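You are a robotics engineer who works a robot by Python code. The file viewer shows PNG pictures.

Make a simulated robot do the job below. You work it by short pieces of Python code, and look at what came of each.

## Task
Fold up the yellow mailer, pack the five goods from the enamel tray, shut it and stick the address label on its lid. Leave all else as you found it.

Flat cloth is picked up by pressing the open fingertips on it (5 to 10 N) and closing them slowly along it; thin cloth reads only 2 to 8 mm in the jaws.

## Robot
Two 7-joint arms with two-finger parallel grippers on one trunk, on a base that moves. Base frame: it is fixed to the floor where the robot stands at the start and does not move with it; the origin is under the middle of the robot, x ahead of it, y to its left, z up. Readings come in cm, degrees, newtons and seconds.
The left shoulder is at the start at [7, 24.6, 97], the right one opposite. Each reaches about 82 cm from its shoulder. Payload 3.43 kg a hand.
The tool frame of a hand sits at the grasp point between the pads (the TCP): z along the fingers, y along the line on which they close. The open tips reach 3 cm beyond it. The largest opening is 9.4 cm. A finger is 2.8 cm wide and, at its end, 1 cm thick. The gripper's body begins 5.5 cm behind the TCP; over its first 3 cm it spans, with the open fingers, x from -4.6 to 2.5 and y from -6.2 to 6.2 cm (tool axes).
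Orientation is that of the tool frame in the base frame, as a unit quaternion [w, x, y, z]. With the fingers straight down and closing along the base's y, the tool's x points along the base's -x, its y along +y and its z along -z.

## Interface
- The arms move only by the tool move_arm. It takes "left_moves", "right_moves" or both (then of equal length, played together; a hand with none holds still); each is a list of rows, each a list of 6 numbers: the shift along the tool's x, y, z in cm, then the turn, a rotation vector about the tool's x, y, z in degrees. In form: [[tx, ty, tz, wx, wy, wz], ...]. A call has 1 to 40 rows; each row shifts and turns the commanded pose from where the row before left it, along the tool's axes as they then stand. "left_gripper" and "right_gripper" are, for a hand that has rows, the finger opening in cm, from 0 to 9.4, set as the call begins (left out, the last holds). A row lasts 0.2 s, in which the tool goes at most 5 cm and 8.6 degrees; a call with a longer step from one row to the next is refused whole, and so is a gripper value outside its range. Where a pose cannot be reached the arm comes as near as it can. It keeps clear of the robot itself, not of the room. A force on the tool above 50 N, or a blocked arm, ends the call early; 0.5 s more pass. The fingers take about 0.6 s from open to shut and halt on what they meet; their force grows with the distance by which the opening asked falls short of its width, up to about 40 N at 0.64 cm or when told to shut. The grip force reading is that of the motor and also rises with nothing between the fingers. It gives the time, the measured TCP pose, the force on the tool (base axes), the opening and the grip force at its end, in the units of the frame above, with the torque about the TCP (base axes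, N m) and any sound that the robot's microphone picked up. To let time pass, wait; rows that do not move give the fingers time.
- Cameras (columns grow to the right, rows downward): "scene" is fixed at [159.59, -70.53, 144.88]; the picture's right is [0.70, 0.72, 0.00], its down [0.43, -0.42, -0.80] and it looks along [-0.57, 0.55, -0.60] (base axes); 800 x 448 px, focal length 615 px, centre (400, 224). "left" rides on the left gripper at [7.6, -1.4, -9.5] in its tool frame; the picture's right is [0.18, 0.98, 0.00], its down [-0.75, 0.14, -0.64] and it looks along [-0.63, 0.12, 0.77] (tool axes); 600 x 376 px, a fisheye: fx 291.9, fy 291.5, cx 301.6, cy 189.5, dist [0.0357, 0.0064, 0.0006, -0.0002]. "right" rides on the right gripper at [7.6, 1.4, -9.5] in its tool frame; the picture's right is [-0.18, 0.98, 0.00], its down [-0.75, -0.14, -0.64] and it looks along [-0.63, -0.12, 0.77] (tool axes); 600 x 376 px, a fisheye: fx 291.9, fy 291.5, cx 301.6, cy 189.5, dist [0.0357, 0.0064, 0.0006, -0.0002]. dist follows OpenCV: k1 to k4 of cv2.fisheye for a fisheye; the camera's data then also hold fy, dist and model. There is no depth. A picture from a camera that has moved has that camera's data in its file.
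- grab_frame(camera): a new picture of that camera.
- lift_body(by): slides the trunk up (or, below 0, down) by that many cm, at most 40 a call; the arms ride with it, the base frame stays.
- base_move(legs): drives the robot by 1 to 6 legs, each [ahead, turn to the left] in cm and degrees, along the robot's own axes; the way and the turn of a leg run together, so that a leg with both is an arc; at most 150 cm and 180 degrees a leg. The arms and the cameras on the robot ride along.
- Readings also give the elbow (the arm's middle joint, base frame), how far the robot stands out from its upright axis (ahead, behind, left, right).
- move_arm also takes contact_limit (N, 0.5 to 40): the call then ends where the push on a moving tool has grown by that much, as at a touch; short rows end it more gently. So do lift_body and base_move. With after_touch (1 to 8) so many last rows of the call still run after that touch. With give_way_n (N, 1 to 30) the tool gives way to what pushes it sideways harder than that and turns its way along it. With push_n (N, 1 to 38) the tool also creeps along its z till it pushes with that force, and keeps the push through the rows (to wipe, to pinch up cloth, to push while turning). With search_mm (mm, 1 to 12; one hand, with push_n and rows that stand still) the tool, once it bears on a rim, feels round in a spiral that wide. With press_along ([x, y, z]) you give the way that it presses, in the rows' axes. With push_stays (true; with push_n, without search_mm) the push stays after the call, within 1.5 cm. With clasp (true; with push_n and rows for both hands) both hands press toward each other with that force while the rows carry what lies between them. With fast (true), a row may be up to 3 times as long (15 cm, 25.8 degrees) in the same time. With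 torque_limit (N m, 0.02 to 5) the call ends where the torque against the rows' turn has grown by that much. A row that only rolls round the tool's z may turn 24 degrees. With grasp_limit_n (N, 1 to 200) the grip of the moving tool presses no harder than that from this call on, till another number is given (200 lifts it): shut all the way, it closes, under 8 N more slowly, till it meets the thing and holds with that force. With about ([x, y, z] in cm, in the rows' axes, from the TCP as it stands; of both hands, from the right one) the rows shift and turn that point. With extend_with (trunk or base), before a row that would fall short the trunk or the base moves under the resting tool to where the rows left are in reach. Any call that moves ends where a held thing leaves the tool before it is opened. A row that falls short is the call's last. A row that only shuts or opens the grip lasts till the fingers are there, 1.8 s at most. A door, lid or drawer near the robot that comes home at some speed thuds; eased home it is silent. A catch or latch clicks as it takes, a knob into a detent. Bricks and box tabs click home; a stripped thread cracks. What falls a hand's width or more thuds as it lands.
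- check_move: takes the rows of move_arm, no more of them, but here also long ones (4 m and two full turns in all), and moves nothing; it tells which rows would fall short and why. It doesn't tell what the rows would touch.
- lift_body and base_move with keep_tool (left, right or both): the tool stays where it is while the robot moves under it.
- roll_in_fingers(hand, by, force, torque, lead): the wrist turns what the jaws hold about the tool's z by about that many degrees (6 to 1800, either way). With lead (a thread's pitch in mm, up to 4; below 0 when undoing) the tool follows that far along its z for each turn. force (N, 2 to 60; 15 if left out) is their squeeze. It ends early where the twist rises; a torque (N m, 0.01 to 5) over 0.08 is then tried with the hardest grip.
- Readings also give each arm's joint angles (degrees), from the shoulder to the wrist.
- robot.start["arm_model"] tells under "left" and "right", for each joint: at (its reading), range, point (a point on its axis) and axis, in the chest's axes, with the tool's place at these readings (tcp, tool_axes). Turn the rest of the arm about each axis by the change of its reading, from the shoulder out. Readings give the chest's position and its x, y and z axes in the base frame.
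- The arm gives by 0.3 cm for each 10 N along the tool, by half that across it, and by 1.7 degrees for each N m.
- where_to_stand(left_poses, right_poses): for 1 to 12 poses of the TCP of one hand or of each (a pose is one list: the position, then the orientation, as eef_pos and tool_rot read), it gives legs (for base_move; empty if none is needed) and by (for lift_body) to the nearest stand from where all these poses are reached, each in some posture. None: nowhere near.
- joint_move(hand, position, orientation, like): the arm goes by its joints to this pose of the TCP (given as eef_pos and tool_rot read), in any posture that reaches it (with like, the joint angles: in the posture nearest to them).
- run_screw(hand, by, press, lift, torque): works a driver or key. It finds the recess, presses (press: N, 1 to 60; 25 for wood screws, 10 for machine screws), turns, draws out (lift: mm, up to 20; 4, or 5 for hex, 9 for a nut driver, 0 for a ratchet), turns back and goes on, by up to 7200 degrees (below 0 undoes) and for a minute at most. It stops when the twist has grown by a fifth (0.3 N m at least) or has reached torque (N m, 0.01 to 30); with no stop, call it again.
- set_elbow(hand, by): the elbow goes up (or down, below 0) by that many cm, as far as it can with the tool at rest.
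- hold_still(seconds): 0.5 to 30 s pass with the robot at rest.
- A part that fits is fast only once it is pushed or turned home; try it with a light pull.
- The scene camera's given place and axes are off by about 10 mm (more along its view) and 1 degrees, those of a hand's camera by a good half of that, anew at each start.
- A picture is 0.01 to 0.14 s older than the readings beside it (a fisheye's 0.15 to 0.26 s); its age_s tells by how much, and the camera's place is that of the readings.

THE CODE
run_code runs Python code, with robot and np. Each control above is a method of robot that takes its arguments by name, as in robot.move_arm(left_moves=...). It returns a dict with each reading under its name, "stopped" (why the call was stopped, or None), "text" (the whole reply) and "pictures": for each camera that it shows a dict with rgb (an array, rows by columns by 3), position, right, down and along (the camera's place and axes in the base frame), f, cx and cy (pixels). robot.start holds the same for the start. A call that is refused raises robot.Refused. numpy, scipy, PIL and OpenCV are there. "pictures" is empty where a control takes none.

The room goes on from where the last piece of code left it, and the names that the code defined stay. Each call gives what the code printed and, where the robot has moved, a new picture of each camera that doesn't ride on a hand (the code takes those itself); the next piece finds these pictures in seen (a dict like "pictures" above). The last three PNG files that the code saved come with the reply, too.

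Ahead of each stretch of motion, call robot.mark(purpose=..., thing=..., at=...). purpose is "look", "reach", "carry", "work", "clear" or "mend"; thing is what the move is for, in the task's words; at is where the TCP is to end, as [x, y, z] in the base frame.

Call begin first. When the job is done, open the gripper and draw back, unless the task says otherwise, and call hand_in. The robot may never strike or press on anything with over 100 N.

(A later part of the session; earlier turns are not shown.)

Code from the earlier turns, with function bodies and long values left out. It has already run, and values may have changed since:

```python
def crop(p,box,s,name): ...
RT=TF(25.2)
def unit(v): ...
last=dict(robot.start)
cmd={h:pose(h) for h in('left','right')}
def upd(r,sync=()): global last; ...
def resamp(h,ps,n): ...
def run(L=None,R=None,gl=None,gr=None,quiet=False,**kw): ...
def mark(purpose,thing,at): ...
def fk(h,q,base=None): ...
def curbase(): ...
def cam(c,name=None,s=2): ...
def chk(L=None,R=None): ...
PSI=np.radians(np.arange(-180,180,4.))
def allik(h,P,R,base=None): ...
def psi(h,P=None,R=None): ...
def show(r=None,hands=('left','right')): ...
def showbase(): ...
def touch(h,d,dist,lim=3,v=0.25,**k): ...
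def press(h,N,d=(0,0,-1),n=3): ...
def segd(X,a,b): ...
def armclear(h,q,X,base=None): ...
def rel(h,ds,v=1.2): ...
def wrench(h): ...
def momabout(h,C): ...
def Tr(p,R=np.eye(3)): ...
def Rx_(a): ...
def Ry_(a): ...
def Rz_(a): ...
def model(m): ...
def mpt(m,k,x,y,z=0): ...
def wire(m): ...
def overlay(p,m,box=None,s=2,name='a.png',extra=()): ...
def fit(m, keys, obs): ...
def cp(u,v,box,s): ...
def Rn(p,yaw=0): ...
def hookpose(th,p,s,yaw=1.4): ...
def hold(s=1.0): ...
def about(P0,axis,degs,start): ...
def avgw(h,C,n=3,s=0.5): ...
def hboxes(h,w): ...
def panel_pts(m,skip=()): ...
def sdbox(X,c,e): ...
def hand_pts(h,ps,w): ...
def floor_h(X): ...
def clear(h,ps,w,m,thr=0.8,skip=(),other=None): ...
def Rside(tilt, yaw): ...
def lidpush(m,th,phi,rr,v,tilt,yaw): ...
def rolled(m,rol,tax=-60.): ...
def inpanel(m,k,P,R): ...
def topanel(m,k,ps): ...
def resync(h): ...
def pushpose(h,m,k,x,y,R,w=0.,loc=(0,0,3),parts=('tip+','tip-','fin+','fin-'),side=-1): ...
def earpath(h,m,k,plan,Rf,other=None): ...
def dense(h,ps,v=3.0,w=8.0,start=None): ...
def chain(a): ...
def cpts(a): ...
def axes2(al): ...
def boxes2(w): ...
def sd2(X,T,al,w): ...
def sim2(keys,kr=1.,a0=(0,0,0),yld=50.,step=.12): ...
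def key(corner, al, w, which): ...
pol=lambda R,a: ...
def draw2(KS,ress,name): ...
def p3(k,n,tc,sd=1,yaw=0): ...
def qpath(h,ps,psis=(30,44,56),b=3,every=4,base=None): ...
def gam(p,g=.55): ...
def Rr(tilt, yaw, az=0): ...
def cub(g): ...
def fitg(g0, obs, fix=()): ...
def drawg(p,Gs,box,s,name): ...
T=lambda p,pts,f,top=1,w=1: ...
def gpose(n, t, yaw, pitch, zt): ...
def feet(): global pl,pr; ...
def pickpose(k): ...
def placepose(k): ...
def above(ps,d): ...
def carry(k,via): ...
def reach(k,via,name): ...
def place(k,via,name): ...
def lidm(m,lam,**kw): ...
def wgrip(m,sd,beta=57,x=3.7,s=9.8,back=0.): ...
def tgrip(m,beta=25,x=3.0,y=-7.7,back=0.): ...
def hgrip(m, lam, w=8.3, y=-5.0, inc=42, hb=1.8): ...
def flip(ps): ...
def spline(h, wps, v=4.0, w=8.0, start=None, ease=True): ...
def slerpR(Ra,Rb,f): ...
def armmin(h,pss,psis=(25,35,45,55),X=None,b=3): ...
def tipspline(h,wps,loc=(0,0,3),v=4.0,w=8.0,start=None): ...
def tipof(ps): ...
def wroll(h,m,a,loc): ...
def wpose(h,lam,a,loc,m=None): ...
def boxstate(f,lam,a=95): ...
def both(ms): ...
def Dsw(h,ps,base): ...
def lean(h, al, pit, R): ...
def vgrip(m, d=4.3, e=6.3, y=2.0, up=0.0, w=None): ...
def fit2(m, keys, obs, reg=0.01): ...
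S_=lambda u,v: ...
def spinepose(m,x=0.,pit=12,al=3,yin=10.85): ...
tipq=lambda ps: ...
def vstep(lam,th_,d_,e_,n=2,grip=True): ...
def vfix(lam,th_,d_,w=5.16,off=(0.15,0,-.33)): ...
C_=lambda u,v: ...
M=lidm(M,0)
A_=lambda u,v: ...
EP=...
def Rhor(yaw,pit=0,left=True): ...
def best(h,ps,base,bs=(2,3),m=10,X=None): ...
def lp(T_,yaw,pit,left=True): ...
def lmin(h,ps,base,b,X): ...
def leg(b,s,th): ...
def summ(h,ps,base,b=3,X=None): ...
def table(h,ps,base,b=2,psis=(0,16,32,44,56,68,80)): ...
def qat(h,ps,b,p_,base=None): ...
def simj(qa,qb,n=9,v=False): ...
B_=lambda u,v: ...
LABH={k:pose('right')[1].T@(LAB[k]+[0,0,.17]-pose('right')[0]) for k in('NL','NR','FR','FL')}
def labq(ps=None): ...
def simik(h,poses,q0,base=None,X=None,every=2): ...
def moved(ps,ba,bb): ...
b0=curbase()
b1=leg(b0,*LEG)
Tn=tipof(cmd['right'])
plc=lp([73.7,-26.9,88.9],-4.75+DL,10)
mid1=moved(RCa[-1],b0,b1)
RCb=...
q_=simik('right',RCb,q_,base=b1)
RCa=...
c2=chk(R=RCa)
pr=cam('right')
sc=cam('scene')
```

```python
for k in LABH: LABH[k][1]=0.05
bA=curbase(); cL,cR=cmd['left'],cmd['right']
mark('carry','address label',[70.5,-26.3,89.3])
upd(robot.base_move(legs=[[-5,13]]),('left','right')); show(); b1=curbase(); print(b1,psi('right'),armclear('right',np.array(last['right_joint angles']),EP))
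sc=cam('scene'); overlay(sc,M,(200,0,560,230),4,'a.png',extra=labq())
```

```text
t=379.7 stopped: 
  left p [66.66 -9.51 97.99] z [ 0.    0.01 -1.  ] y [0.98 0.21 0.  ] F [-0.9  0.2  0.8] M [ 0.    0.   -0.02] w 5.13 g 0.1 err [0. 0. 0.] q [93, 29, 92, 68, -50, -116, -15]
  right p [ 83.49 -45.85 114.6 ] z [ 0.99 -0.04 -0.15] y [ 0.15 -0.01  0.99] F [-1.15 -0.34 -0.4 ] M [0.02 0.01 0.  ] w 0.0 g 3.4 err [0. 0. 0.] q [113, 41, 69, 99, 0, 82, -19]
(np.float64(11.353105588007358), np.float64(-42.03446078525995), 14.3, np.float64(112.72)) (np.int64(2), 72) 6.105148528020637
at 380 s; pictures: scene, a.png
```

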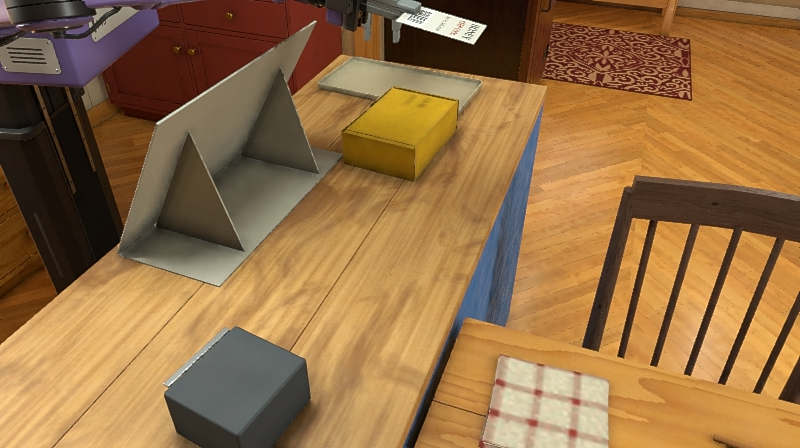

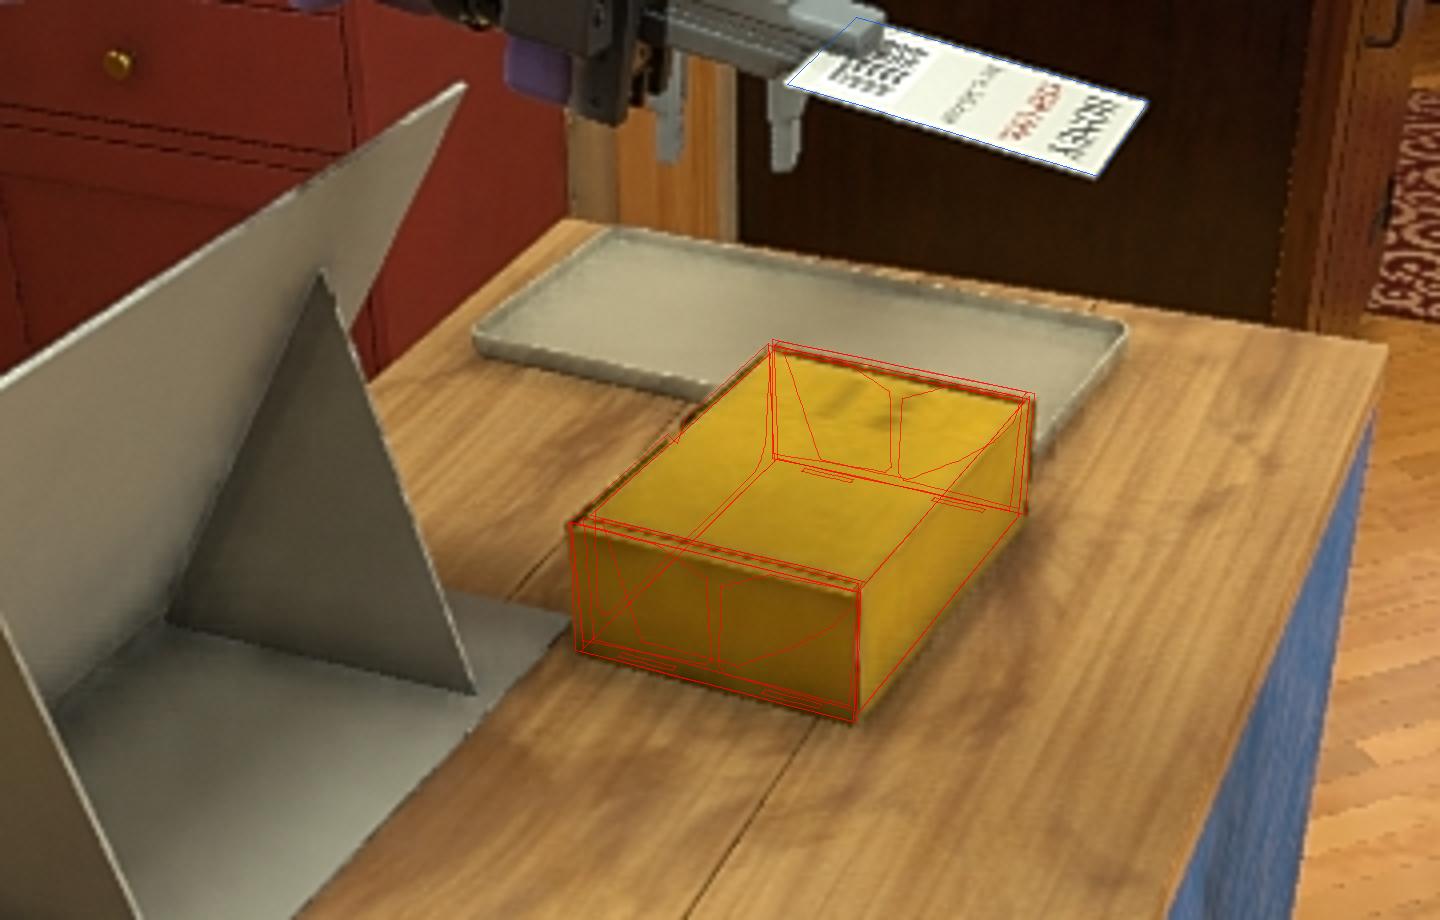

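```python
def labpose(pit=9,xf=1.5,y=-1.7,h=0.,m=None):
    m=m or M; Fm=(LABH['FL']+LABH['FR'])/2; Nm=(LABH['NL']+LABH['NR'])/2
    ez=unit(Fm-Nm); Rl=np.stack([np.cross([0,1.,0],ez),[0,1.,0],ez],1)   # label axes in hand
    R=Rhor(m['yaw'],pit)@Rl.T; return (mpt(m,'lid',xf,y,-.25-h)-R@Fm,R)
plc=labpose(); print(plc[0],tipof(plc),plc[1][:,2],clear('right',plc,0,M)); print(table('right',plc,b1,psis=(24,32,44,56,68,80)))
def Lpose(x,y,pit,al,yaw=0,h=0.):
    R=Rz_(yaw)@Rx_(-al)@Rn(pit)@Rz_(180); C=mpt(M,'lid',x,y,-.3-h)
    c=np.array([[a,b,3] for a in(-1.3,1.3) for b in(-.9,.9)])@R.T; lo=c[c[:,2]<c[:,2].min()+.05].mean(0)
    return (C-lo,R)
def qbest(h,ps,base,b):
    r=allik(h,*ps,base); return None if r is None else r
def armgap(qL,qR):
    a=fk('left',qL); b=fk('right',qR); sa=[a[2][3]+(a[2][5]-a[2][3])*f for f in np.linspace(0,1,10)]+[a[2][5]+(a[0]-a[1][:,2]*10-a[2][5])*f for f in (.5,1)]; sa=np.array(sa)
    return min(segd(sa,b[2][3],b[2][5]),segd(sa,b[2][5],b[0]-b[1][:,2]*8))-9.5
qR=qat('right',plc,2,44)
for pit,al,yw in ((30,0,0),(35,0,0),(30,20,0),(30,35,0),(35,30,0),(40,0,-35),(45,0,-45),(50,0,-50)):
    ps=Lpose(2.6,-1.0,pit,al,yw); r=allik('left',*ps)
    if r is None: print(pit,al,yw,'out'); continue
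    k=np.argmin(abs(np.degrees(PSI)-85)); print(pit,al,yw,'D%.1f'%Dsw('left',ps,b1),np.round(r[0][3,k]).astype(int).tolist(),'gap %.1f'%armgap(r[0][3,k],qR),clear('left',ps,0,M,thr=.5,other=('right',plc,0)))
```

```text
[ 70.87 -26.45  89.39] [ 73.81 -26.84  88.92] [ 0.98 -0.13 -0.16] fin-|lid:0.4 fin-|tuck:0.5 tip-|lid:0.6 fin-|F:0.7
 24:m0/c4.1 32:m3/c3.5 44:m9/c2.7 56:m14/c1.9 68:m19/c1.1 80:m22/c0.6
30 0 0 D61.4 [87, -7, 82, 34, -83, -67, -39] gap 5.3 tip-|lid:0.1 body|OTHER:2.1
35 0 0 D59.9 [87, -1, 82, 45, -92, -63, -32] gap 5.2 tip-|lid:0.1 body|OTHER:1.3 wrist|easel:1.8
30 20 0 D60.7 [87, 1, 82, 40, -67, -55, -48] gap 6.4 tip-|lid:0.1 body|OTHER:1.5
30 35 0 D60.6 [85, 6, 82, 40, -48, -48, -61] gap 6.1 tip-|lid:0.1 body|OTHER:1.1
35 30 0 D59.1 [85, 9, 82, 50, -66, -42, -49] gap 5.0 tip-|lid:0.1 body|OTHER:0.3
40 0 -35 D59.8 [86, 6, 82, 46, -65, -49, -92] gap 5.5 tip-|lid:0.0 body|OTHER:0.8 wrist|OTHER:2.3
45 0 -45 D60.4 [84, 7, 82, 42, -48, -47, -116] gap 5.7 tip-|lid:0.0 body|OTHER:2.0
50 0 -50 D60.7 [83, 8, 82, 40, -36, -47, -131] gap 5.7 tip-|lid:0.0 bump|OTHER:2.1
at 380 s; pictures: none, as the robot has not moved
```

```python
hov=(plc[0]+[.5,3.5,3.0],plc[1])
RCb=tipspline('right',[([85,-30,113.5],Rhor(-6,9)),([80,-21,107],Rhor(-8,9)),([76,-20.5,98],Rhor(-8,9)),(tipof(hov),hov[1],2.5)],v=4)
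Lw=(Lpose(2.6,-1.0,32,8)[0]+[-1,19,11],Lpose(2.6,-1.0,32,8)[1])
LW_=spline('left',[(cmd['left'][0]+[4,5,3],slerpR(cmd['left'][1],Lw[1],.4)),((Lw[0]+[0,6,0]),Lw[1])],v=3)
print(len(RCb),len(LW_),LW_[-1][0])
for i,ps in enumerate(RCb): 
    Lx=resamp('left',LW_,len(RCb))[i]
    if i%2==0 or i==len(RCb)-1: print(i,tipof(ps),table('right',ps,b1,psis=(44,60,76,92)),clear('right',ps,0,M,other=('left',Lx,3)))
print(chk(L=resamp('left',LW_,len(RCb)),R=RCb))
```

```text
13 6 [ 80.45  -3.88 101.67]
0 [ 86.35 -41.77 114.1 ]  44:m38/c6.2 60:m48/c6.2 76:m56/c6.2 92:m52/c5.3 
2 [ 85.66 -34.18 113.81]  44:m32/c6.0 60:m38/c6.0 76:m42/c5.9 92:m42/c5.3 
4 [ 84.25 -27.38 112.81]  44:m20/c7.7 60:m25/c7.0 76:m27/c6.0 92:m28/c5.0 
6 [ 80.77 -21.44 108.22]  44:m8/c8.4 60:m12/c7.2 76:m15/c6.1 92:m15/c5.2 cam|OTHER:0.7
8 [ 77.39 -20.59 101.61]  44:m5/c8.0 60:m9/c6.7 76:m13/c5.6 92:m14/c4.7 cam|OTHER:1.9
10 [ 75.25 -20.86  95.7 ]  44:m3/c7.1 60:m8/c5.7 76:m12/c4.5 92:m14/c3.8 
12 [ 74.31 -23.34  91.92]  44:m5/c5.1 60:m11/c3.8 76:m16/c2.7 92:m19/c2.1 
every row is in reach
at 380 s; pictures: scene
```

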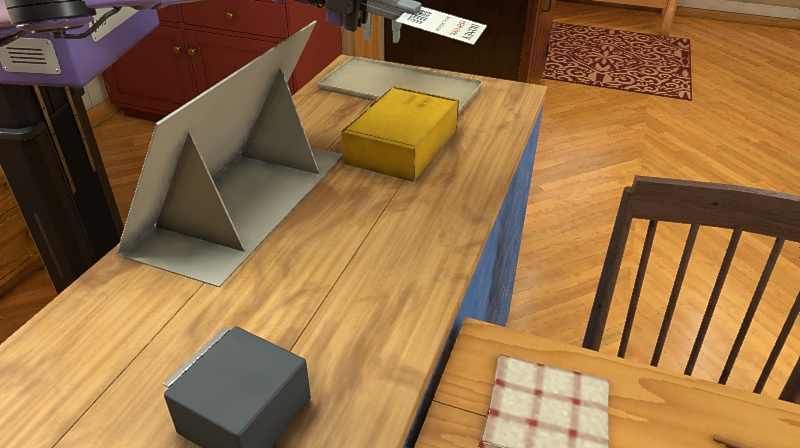

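```python
RCb=tipspline('right',[([85,-30,113.5],Rhor(-6,9)),([80,-22,107],Rhor(-8,9)),([76,-21.5,98],Rhor(-8,9)),(tipof(hov),hov[1],2.5)],v=4)
LW_=spline('left',[([70,1,101],slerpR(cmd['left'][1],Lw[1],.4),3),([77,2,101.5],slerpR(cmd['left'][1],Lw[1],.85),1.6),([80,-2,101],Lw[1],1.6)])
LW_=resamp('left',LW_,len(RCb))
cl=[clear('right',ps,0,M,other=('left',Lx,3)) for ps,Lx in zip(RCb,LW_)]; print(cl)
c2=chk(L=LW_,R=RCb); print(c2); assert 'every row' in c2 and not any('OTHER' in c for c in cl)
mark('carry','address label',plc[0])
run(L=LW_,R=RCb,gl=0.); print(psi('right'),RT.T@np.array(last['right_elbow']),armclear('right',np.array(last['right_joint angles']),EP))
sc=cam('scene'); pl=cam('left'); pr=cam('right')
overlay(sc,M,(200,0,560,230),4,'a.png',extra=labq()); overlay(pl,M,None,2,'b.png',extra=labq()); overlay(pr,M,None,2,'c.png',extra=labq())
```

```text
['', '', '', '', '', '', '', '', '', '', '', '']
every row is in reach
t=383.4 stopped: 
  left p [ 80.02  -1.96 100.69] z [ 0.53 -0.11 -0.84] y [0.85 0.07 0.52] F [ 0.11 -0.71 -0.4 ] M [-0.   -0.01  0.  ] w 0.0 g 4.0 err [ 0.02  0.04 -0.31] q [91, 24, 101, 42, -71, -78, -63]
  right p [ 71.48 -22.96  92.43] z [ 0.98 -0.13 -0.16] y [ 0.16 -0.01  0.99] F [-0.04 -0.31 -0.8 ] M [ 0.01  0.   -0.02] w 0.0 g 3.7 err [ 0.1  -0.01  0.04] q [95, -11, 55, 70, -6, 110, -4]
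(np.int64(2), 56) [ 49.05 -49.41 112.28] 3.967023912015806
at 383 s; pictures: scene, a.png, b.png, c.png
```

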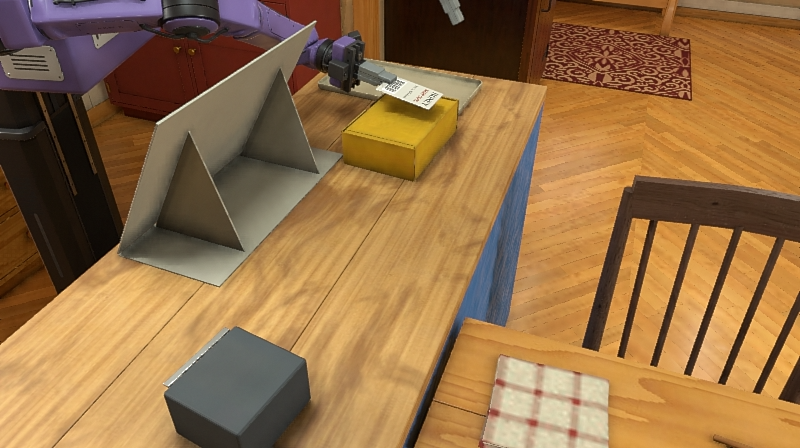

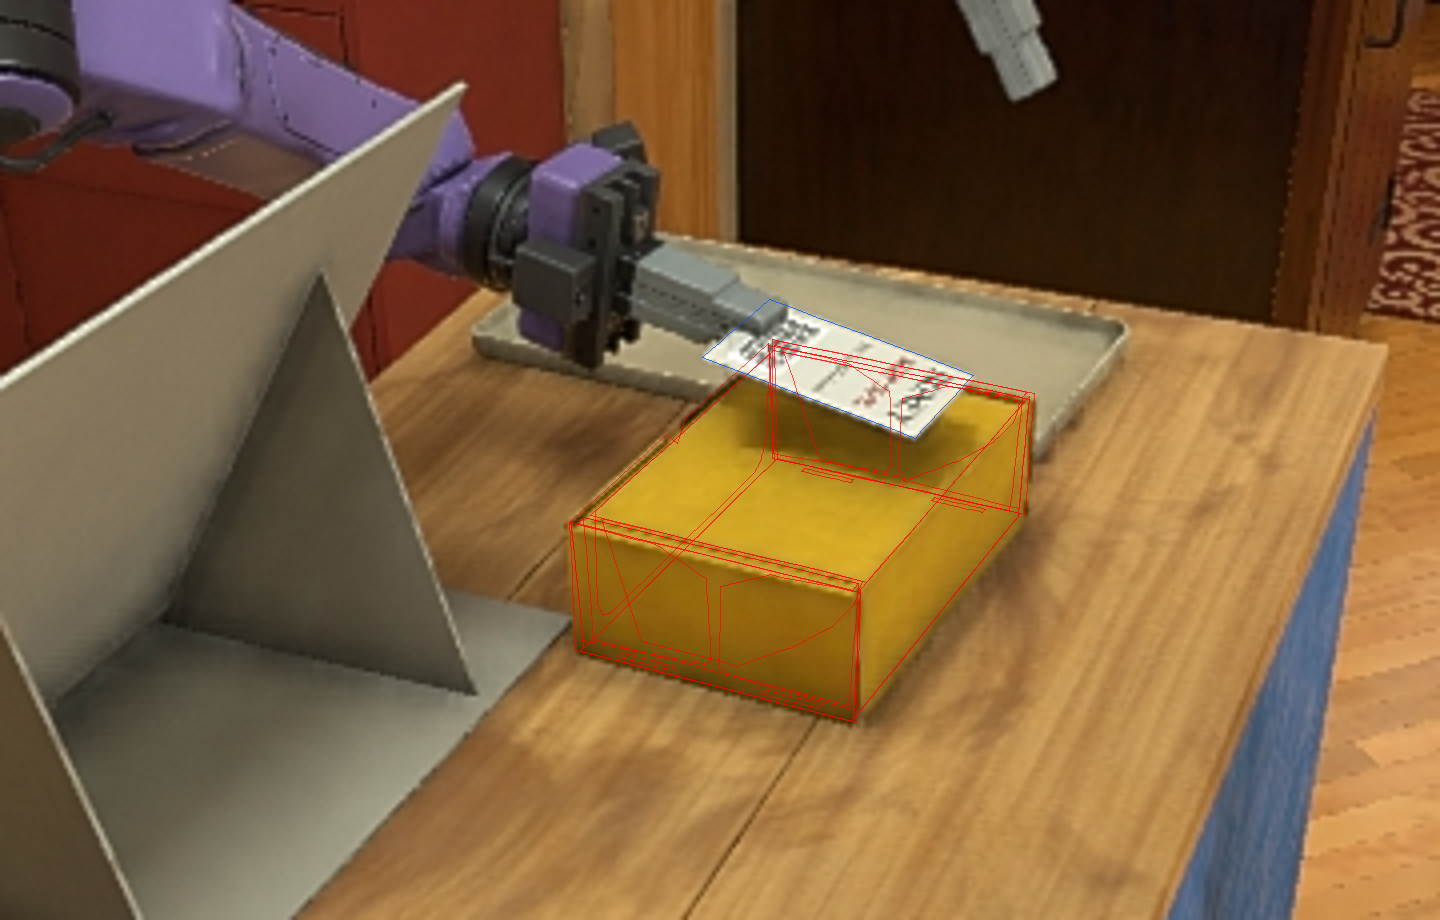

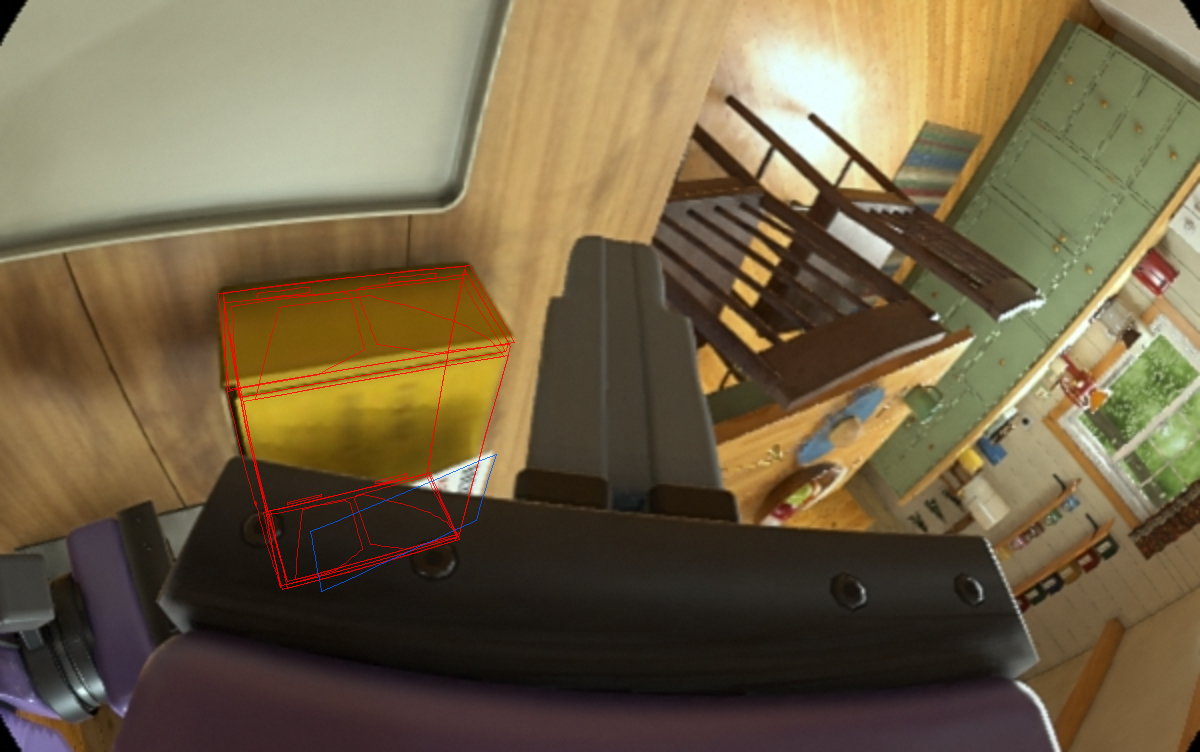

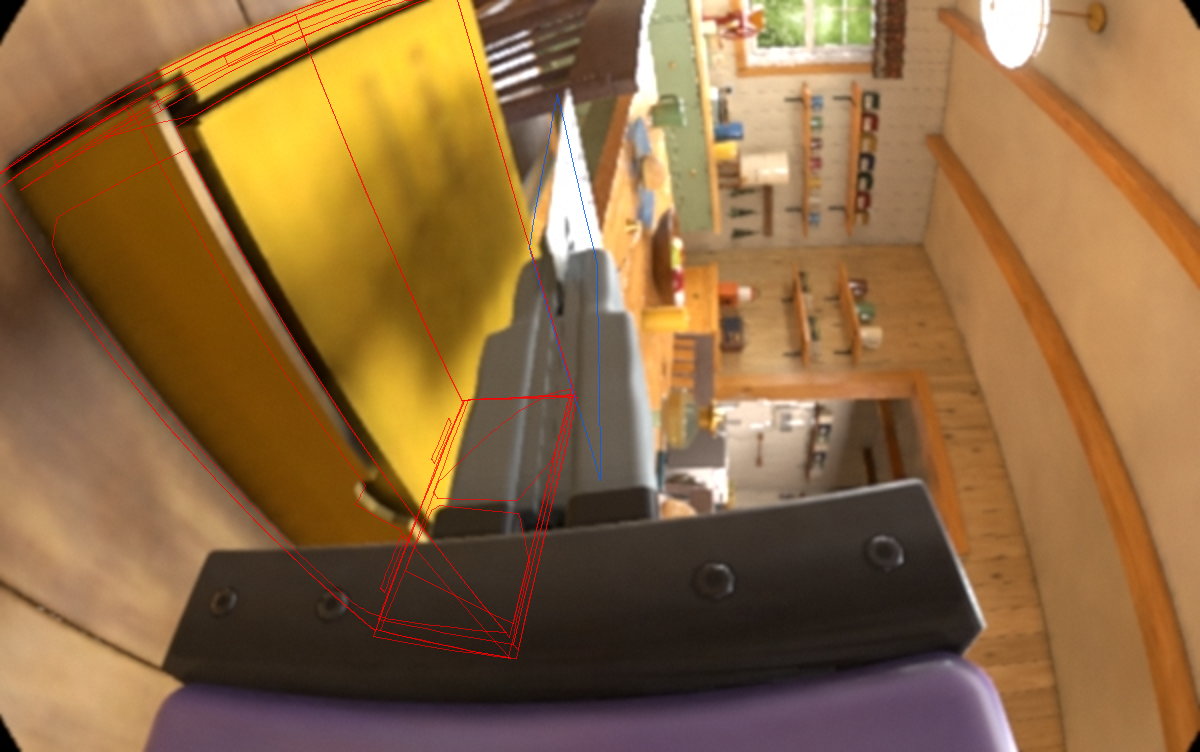

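```python
M=lidm(M,-1.0)
plc=labpose(9,1.5,-1.6,0.); p3=(plc[0]+[0,0,.4],plc[1])
Lpin=Lpose(2.8,-1.2,32,8); Lh_=(Lpin[0]+[0,0,2.2],Lpin[1])
RD=spline('right',[(plc[0]+[.1,.6,1.6],plc[1]),(p3[0],p3[1],.6)],v=1.3)
LD=spline('left',[(Lpin[0]+[-.3,11,8.5],Lpin[1]),(Lpin[0]+[0,2.5,4.2],Lpin[1]),(Lh_[0],Lh_[1],2)],v=4)
n_=max(len(RD),len(LD)); RD=resamp('right',RD,n_-2)+[RD[-1]]*2; LD=resamp('left',LD,n_)
cl=[clear('left',a,0,M,other=('right',b,0)) for a,b in zip(LD,RD)]; print(cl)
c2=chk(L=LD+[Lpin],R=RD+[plc]); print(c2); assert 'every row' in c2
mark('carry','address label',plc[0])
run(L=LD,R=RD); print(psi('right'),armclear('right',np.array(last['right_joint angles']),EP))
sc=cam('scene'); pl=cam('left'); pr=cam('right')
overlay(sc,M,(200,0,560,230),4,'a.png',extra=labq()); overlay(pl,M,None,2,'b.png',extra=labq()); crop(pr,(150,0,400,250),5,'c.png')
```

```text
['', '', '', '', '', '', '', '', '']
every row is in reach
t=385.7 stopped: 
  left p [ 81.22 -29.07  92.66] z [ 0.53 -0.11 -0.84] y [0.85 0.08 0.52] F [ 0.27 -0.13 -0.3 ] M [ 0.02 -0.02 -0.01] w 0.0 g 4.7 err [-0.   -0.01 -0.16] q [86, -1, 90, 44, -86, -66, -35]
  right p [ 71.05 -26.43  89.61] z [ 0.98 -0.13 -0.16] y [ 0.16 -0.01  0.99] F [ 0.54 -0.03 -0.5 ] M [-0.    0.01  0.01] w 0.0 g 4.3 err [ 0.17 -0.08 -0.16] q [93, -8, 51, 76, -8, 112, 1]
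(np.int64(2), 56) 1.9644101405883108
at 386 s; pictures: scene, a.png, b.png, c.png
```

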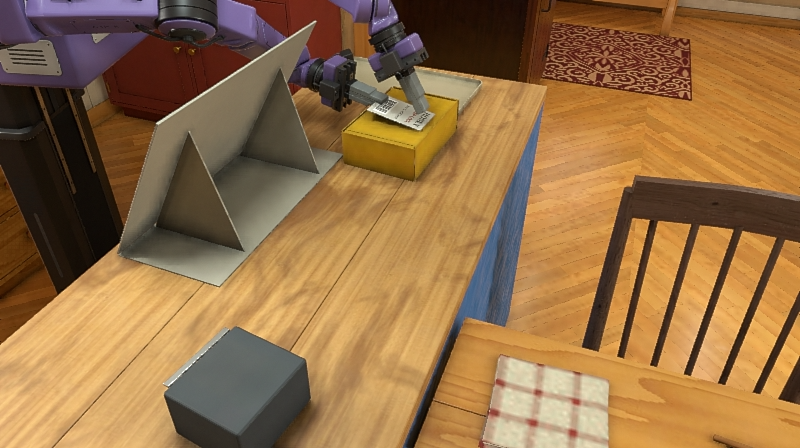

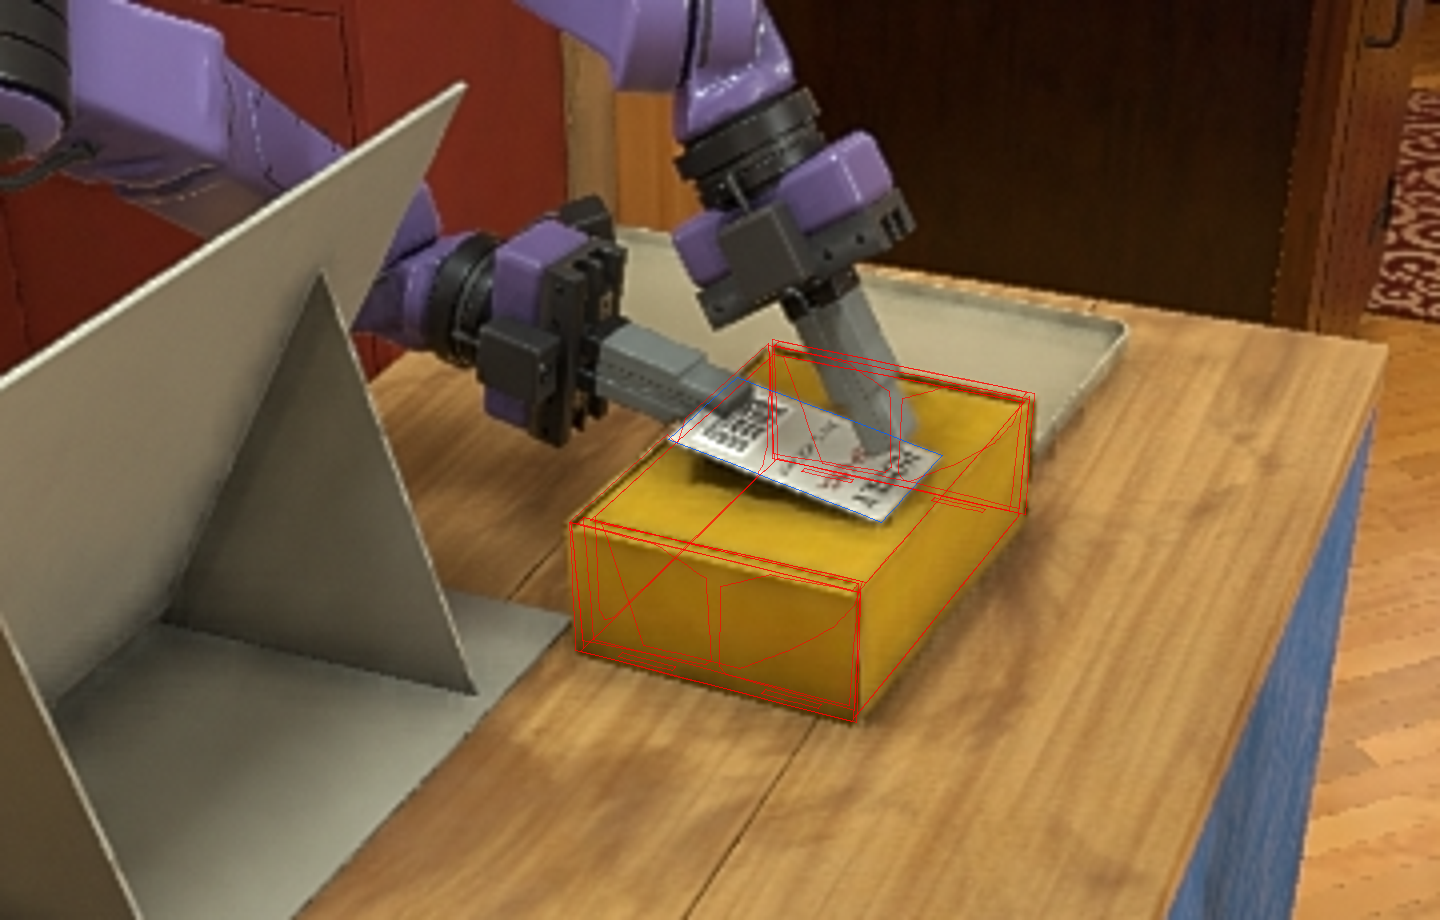

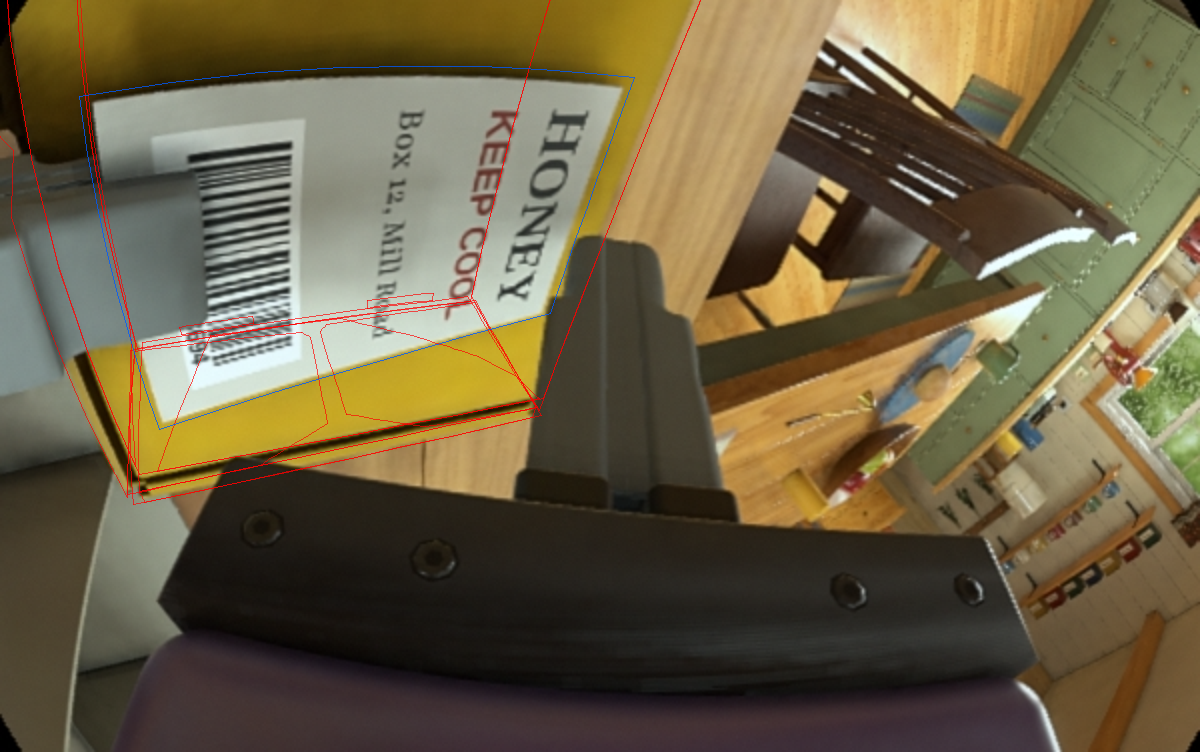

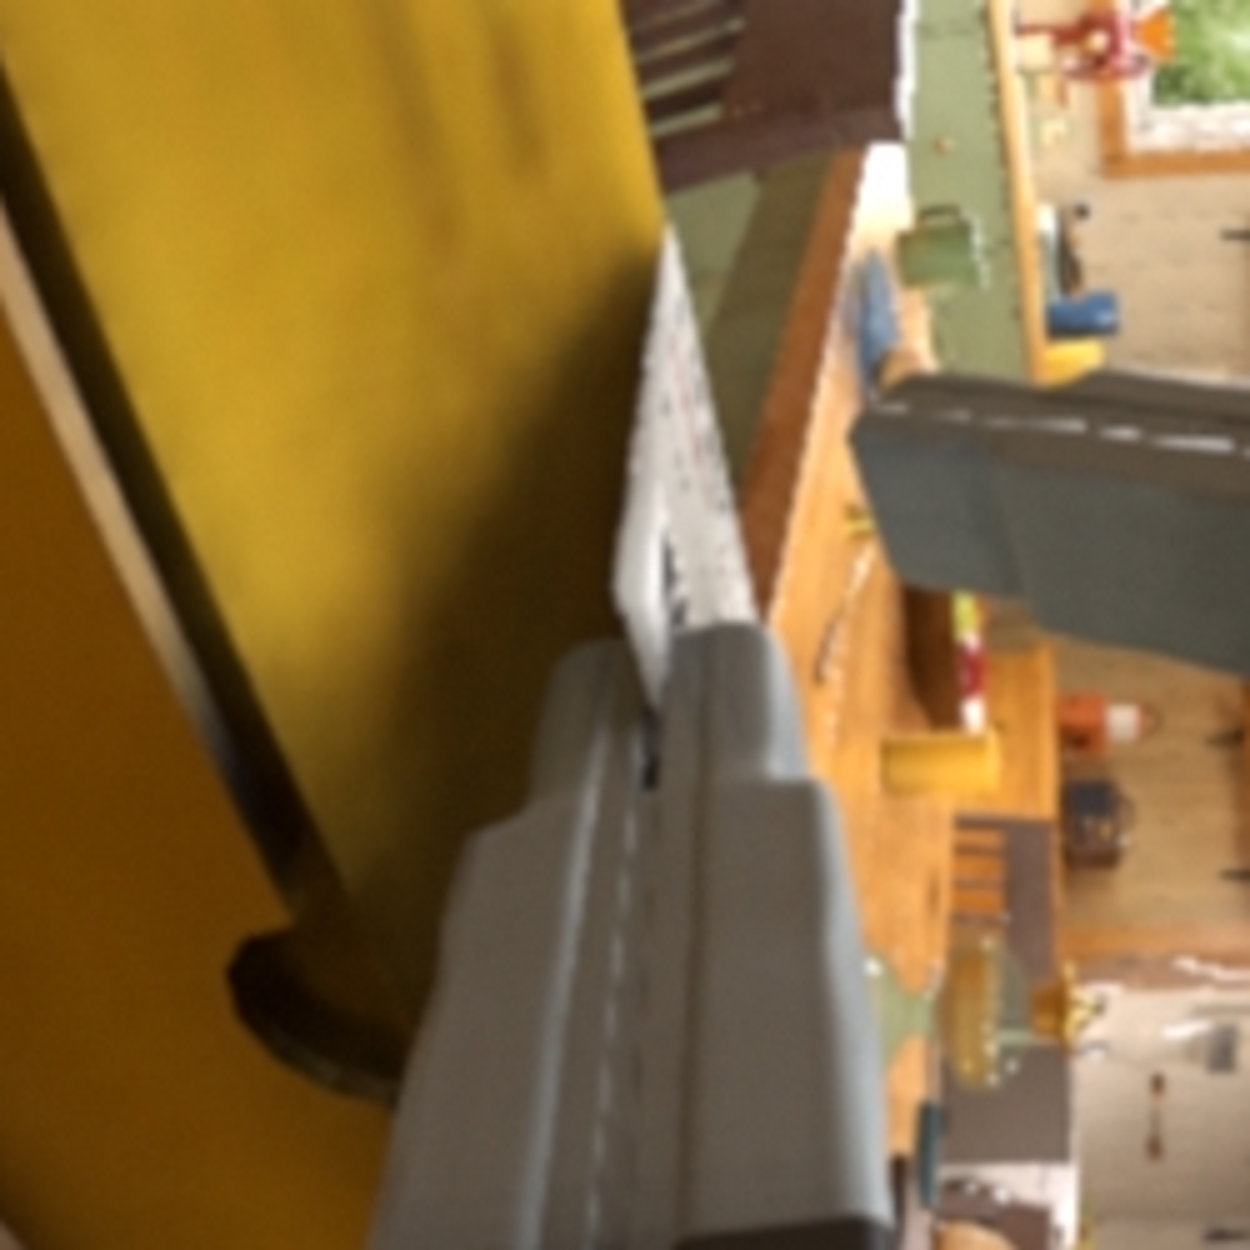

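```python
mark('work','address label: pin its far end on the lid',Lpin[0])
run(L=rel('left',[(0,0,-1.3)],v=.5),R=rel('right',[(-.1,0,-.5)],v=.2),quiet=True); show()
touch('left',(0,0,-1),1.6,lim=2.0,v=.2); print(Lpin[0])
sc=cam('scene'); pl=cam('left'); pr=cam('right')
overlay(sc,M,(300,40,500,200),7,'a.png',extra=labq()); overlay(pl,M,None,2,'b.png',extra=labq()); crop(pr,(150,0,400,250),5,'c.png')
```

```text
t=386.7 stopped: 
  left p [ 81.29 -29.1   91.51] z [ 0.53 -0.11 -0.84] y [0.85 0.07 0.52] F [-0.54  0.03  0.6 ] M [ 0.02  0.04 -0.03] w 0.0 g 4.1 err [ 0.06 -0.04 -0.01] q [85, -1, 89, 43, -87, -64, -36]
  right p [ 70.94 -26.38  89.17] z [ 0.98 -0.13 -0.16] y [ 0.16 -0.01  0.99] F [-0.09 -0.18  0.3 ] M [-0.02 -0.01 -0.02] w 0.0 g 3.6 err [ 0.16 -0.03 -0.1 ] q [92, -8, 50, 75, -8, 112, 2]
t=388.5 stopped: stopped in row 6 (left hand): the force on the tool changed by as much
  left p [ 81.18 -29.21  90.67] z [ 0.53 -0.11 -0.84] y [0.85 0.07 0.52] F [ 0.29 -1.02  1.2 ] M [-0.01 -0.04 -0.01] w 0.0 g 4.3 err [0. 0. 0.] q [85, -2, 88, 42, -87, -63, -36]
[ 81.23 -29.06  90.62]
at 389 s; pictures: scene, a.png, b.png, c.png
```

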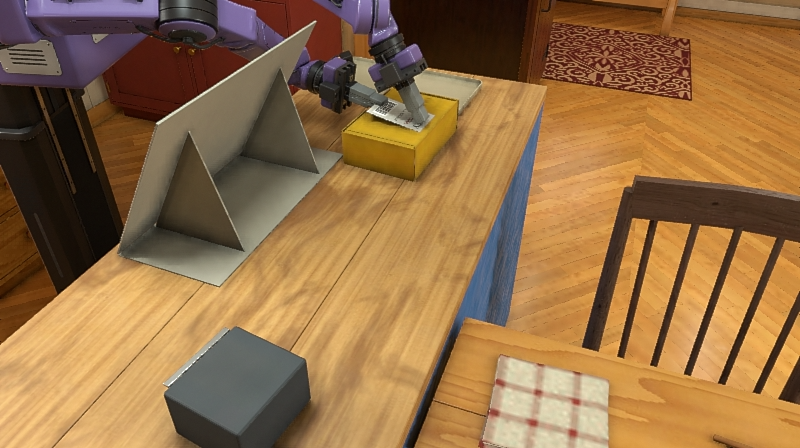

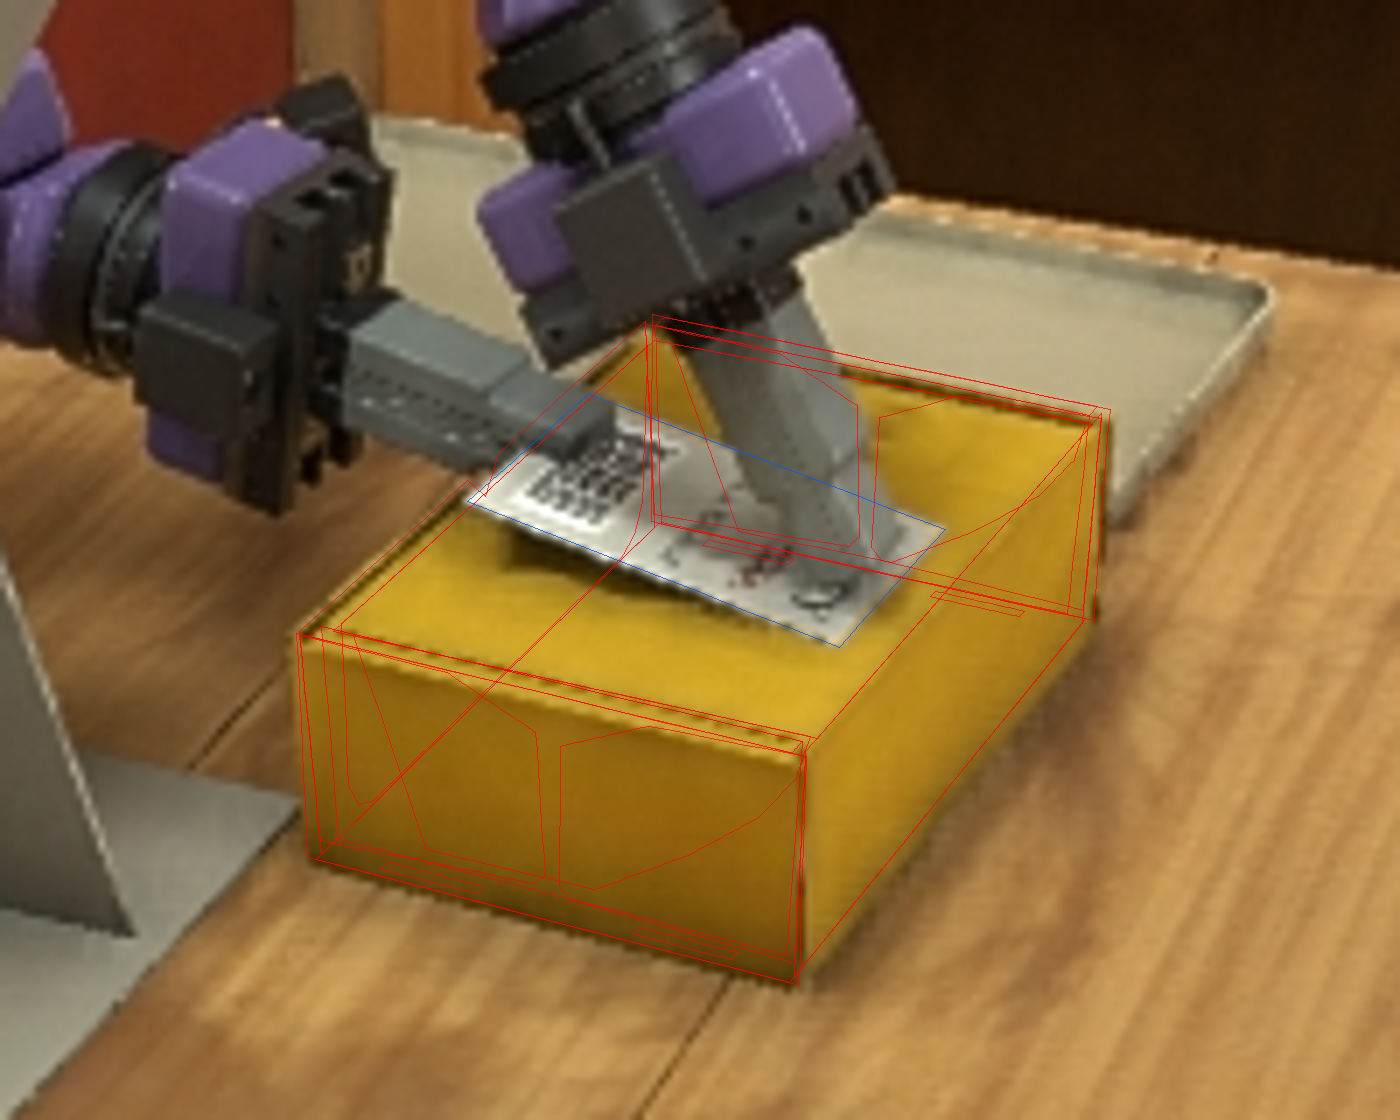

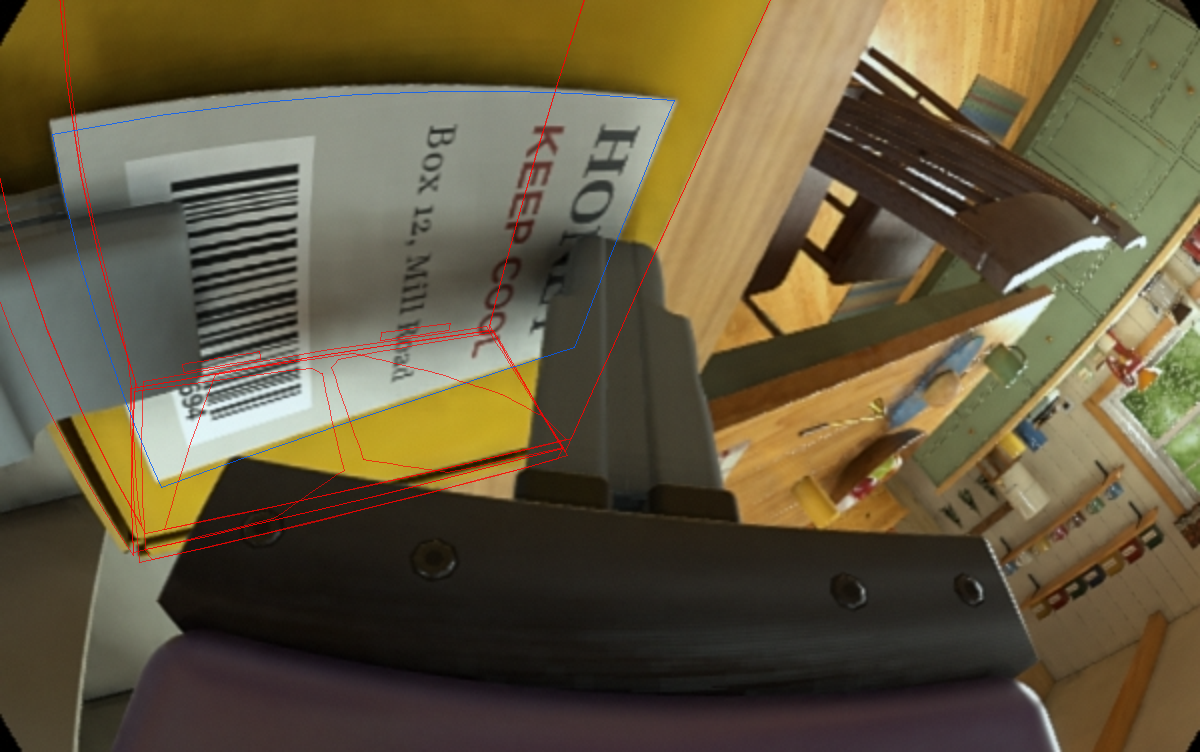

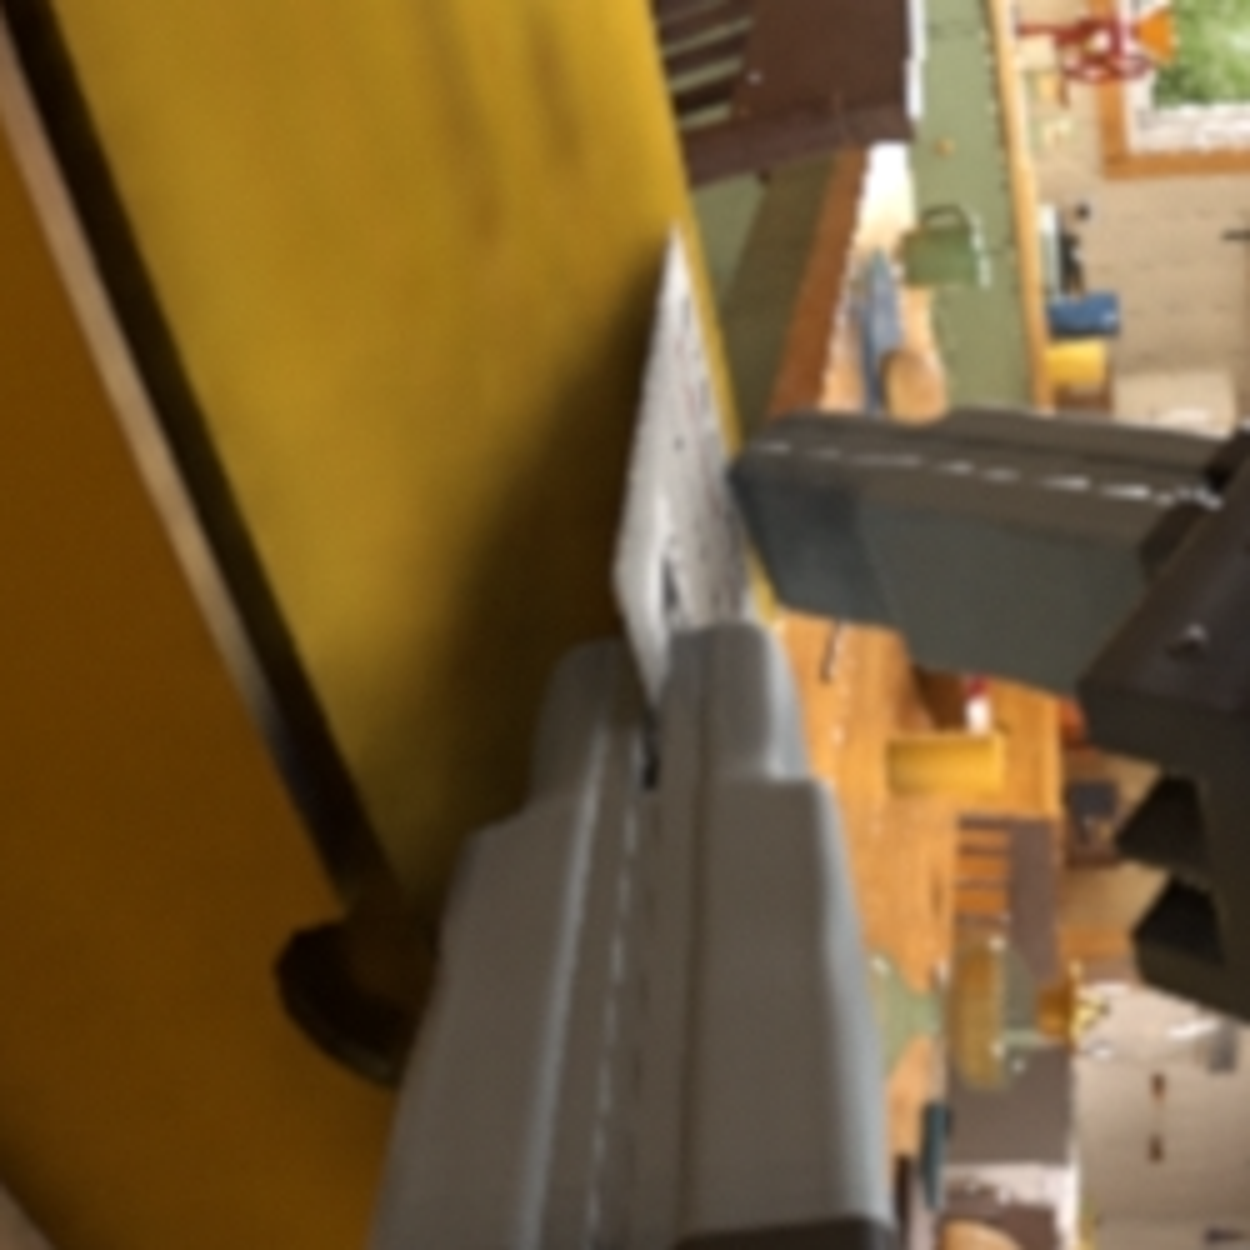

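```python
press('left',3.5,n=3)
P0,R0_=cmd['right']; zr=R0_[:,2]
RO=spline('right',[(P0+[0,0,.3]-zr*.1,R0_,.2),(P0+[0,0,.25]-zr*2.6,R0_,.7),(P0+[0,1,.8]-zr*5.5,R0_,1.5)])
print(table('right',RO[-1],b1,psis=(44,56,68,80))); c2=chk(R=RO); print(c2); assert 'every row' in c2
mark('clear','address label',RO[-1][0])
run(R=RO,gr=0.9)
sc=cam('scene'); pl=cam('left'); pr=cam('right')
overlay(sc,M,(300,40,500,200),7,'a.png',extra=labq(plc)); crop(pl,(0,0,600,376),2,'b.png'); crop(pr,(150,0,400,250),5,'c.png')
```

```text
t=389.3 stopped: 
  left p [ 81.18 -29.21  90.65] z [ 0.53 -0.11 -0.84] y [0.85 0.08 0.52] F [ 0.54 -0.26  2.5 ] M [ 0.   -0.04  0.02] w 0.0 g 4.0 err [0. 0. 0.] q [85, -2, 88, 42, -87, -63, -36]
 44:m5/c7.6 56:m10/c6.6 68:m15/c5.6 80:m19/c4.9
every row is in reach
t=391.5 stopped: 
  left p [ 81.33 -29.12  90.46] z [ 0.53 -0.11 -0.84] y [0.85 0.08 0.52] F [ 0.4  -0.08  2.  ] M [ 0.   -0.07 -0.02] w 0.0 g 4.2 err [ 0.15  0.09 -0.19] q [84, -2, 88, 42, -87, -63, -36]
  right p [ 65.46 -24.62  90.93] z [ 0.98 -0.13 -0.16] y [ 0.16 -0.01  0.99] F [ 0.27  0.1  -0.4 ] M [ 0.   -0.01 -0.01] w 0.83 g 0.0 err [0.06 0.01 0.  ] q [97, -13, 50, 82, -7, 121, 0]
at 392 s; pictures: scene, a.png, b.png, c.png
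```

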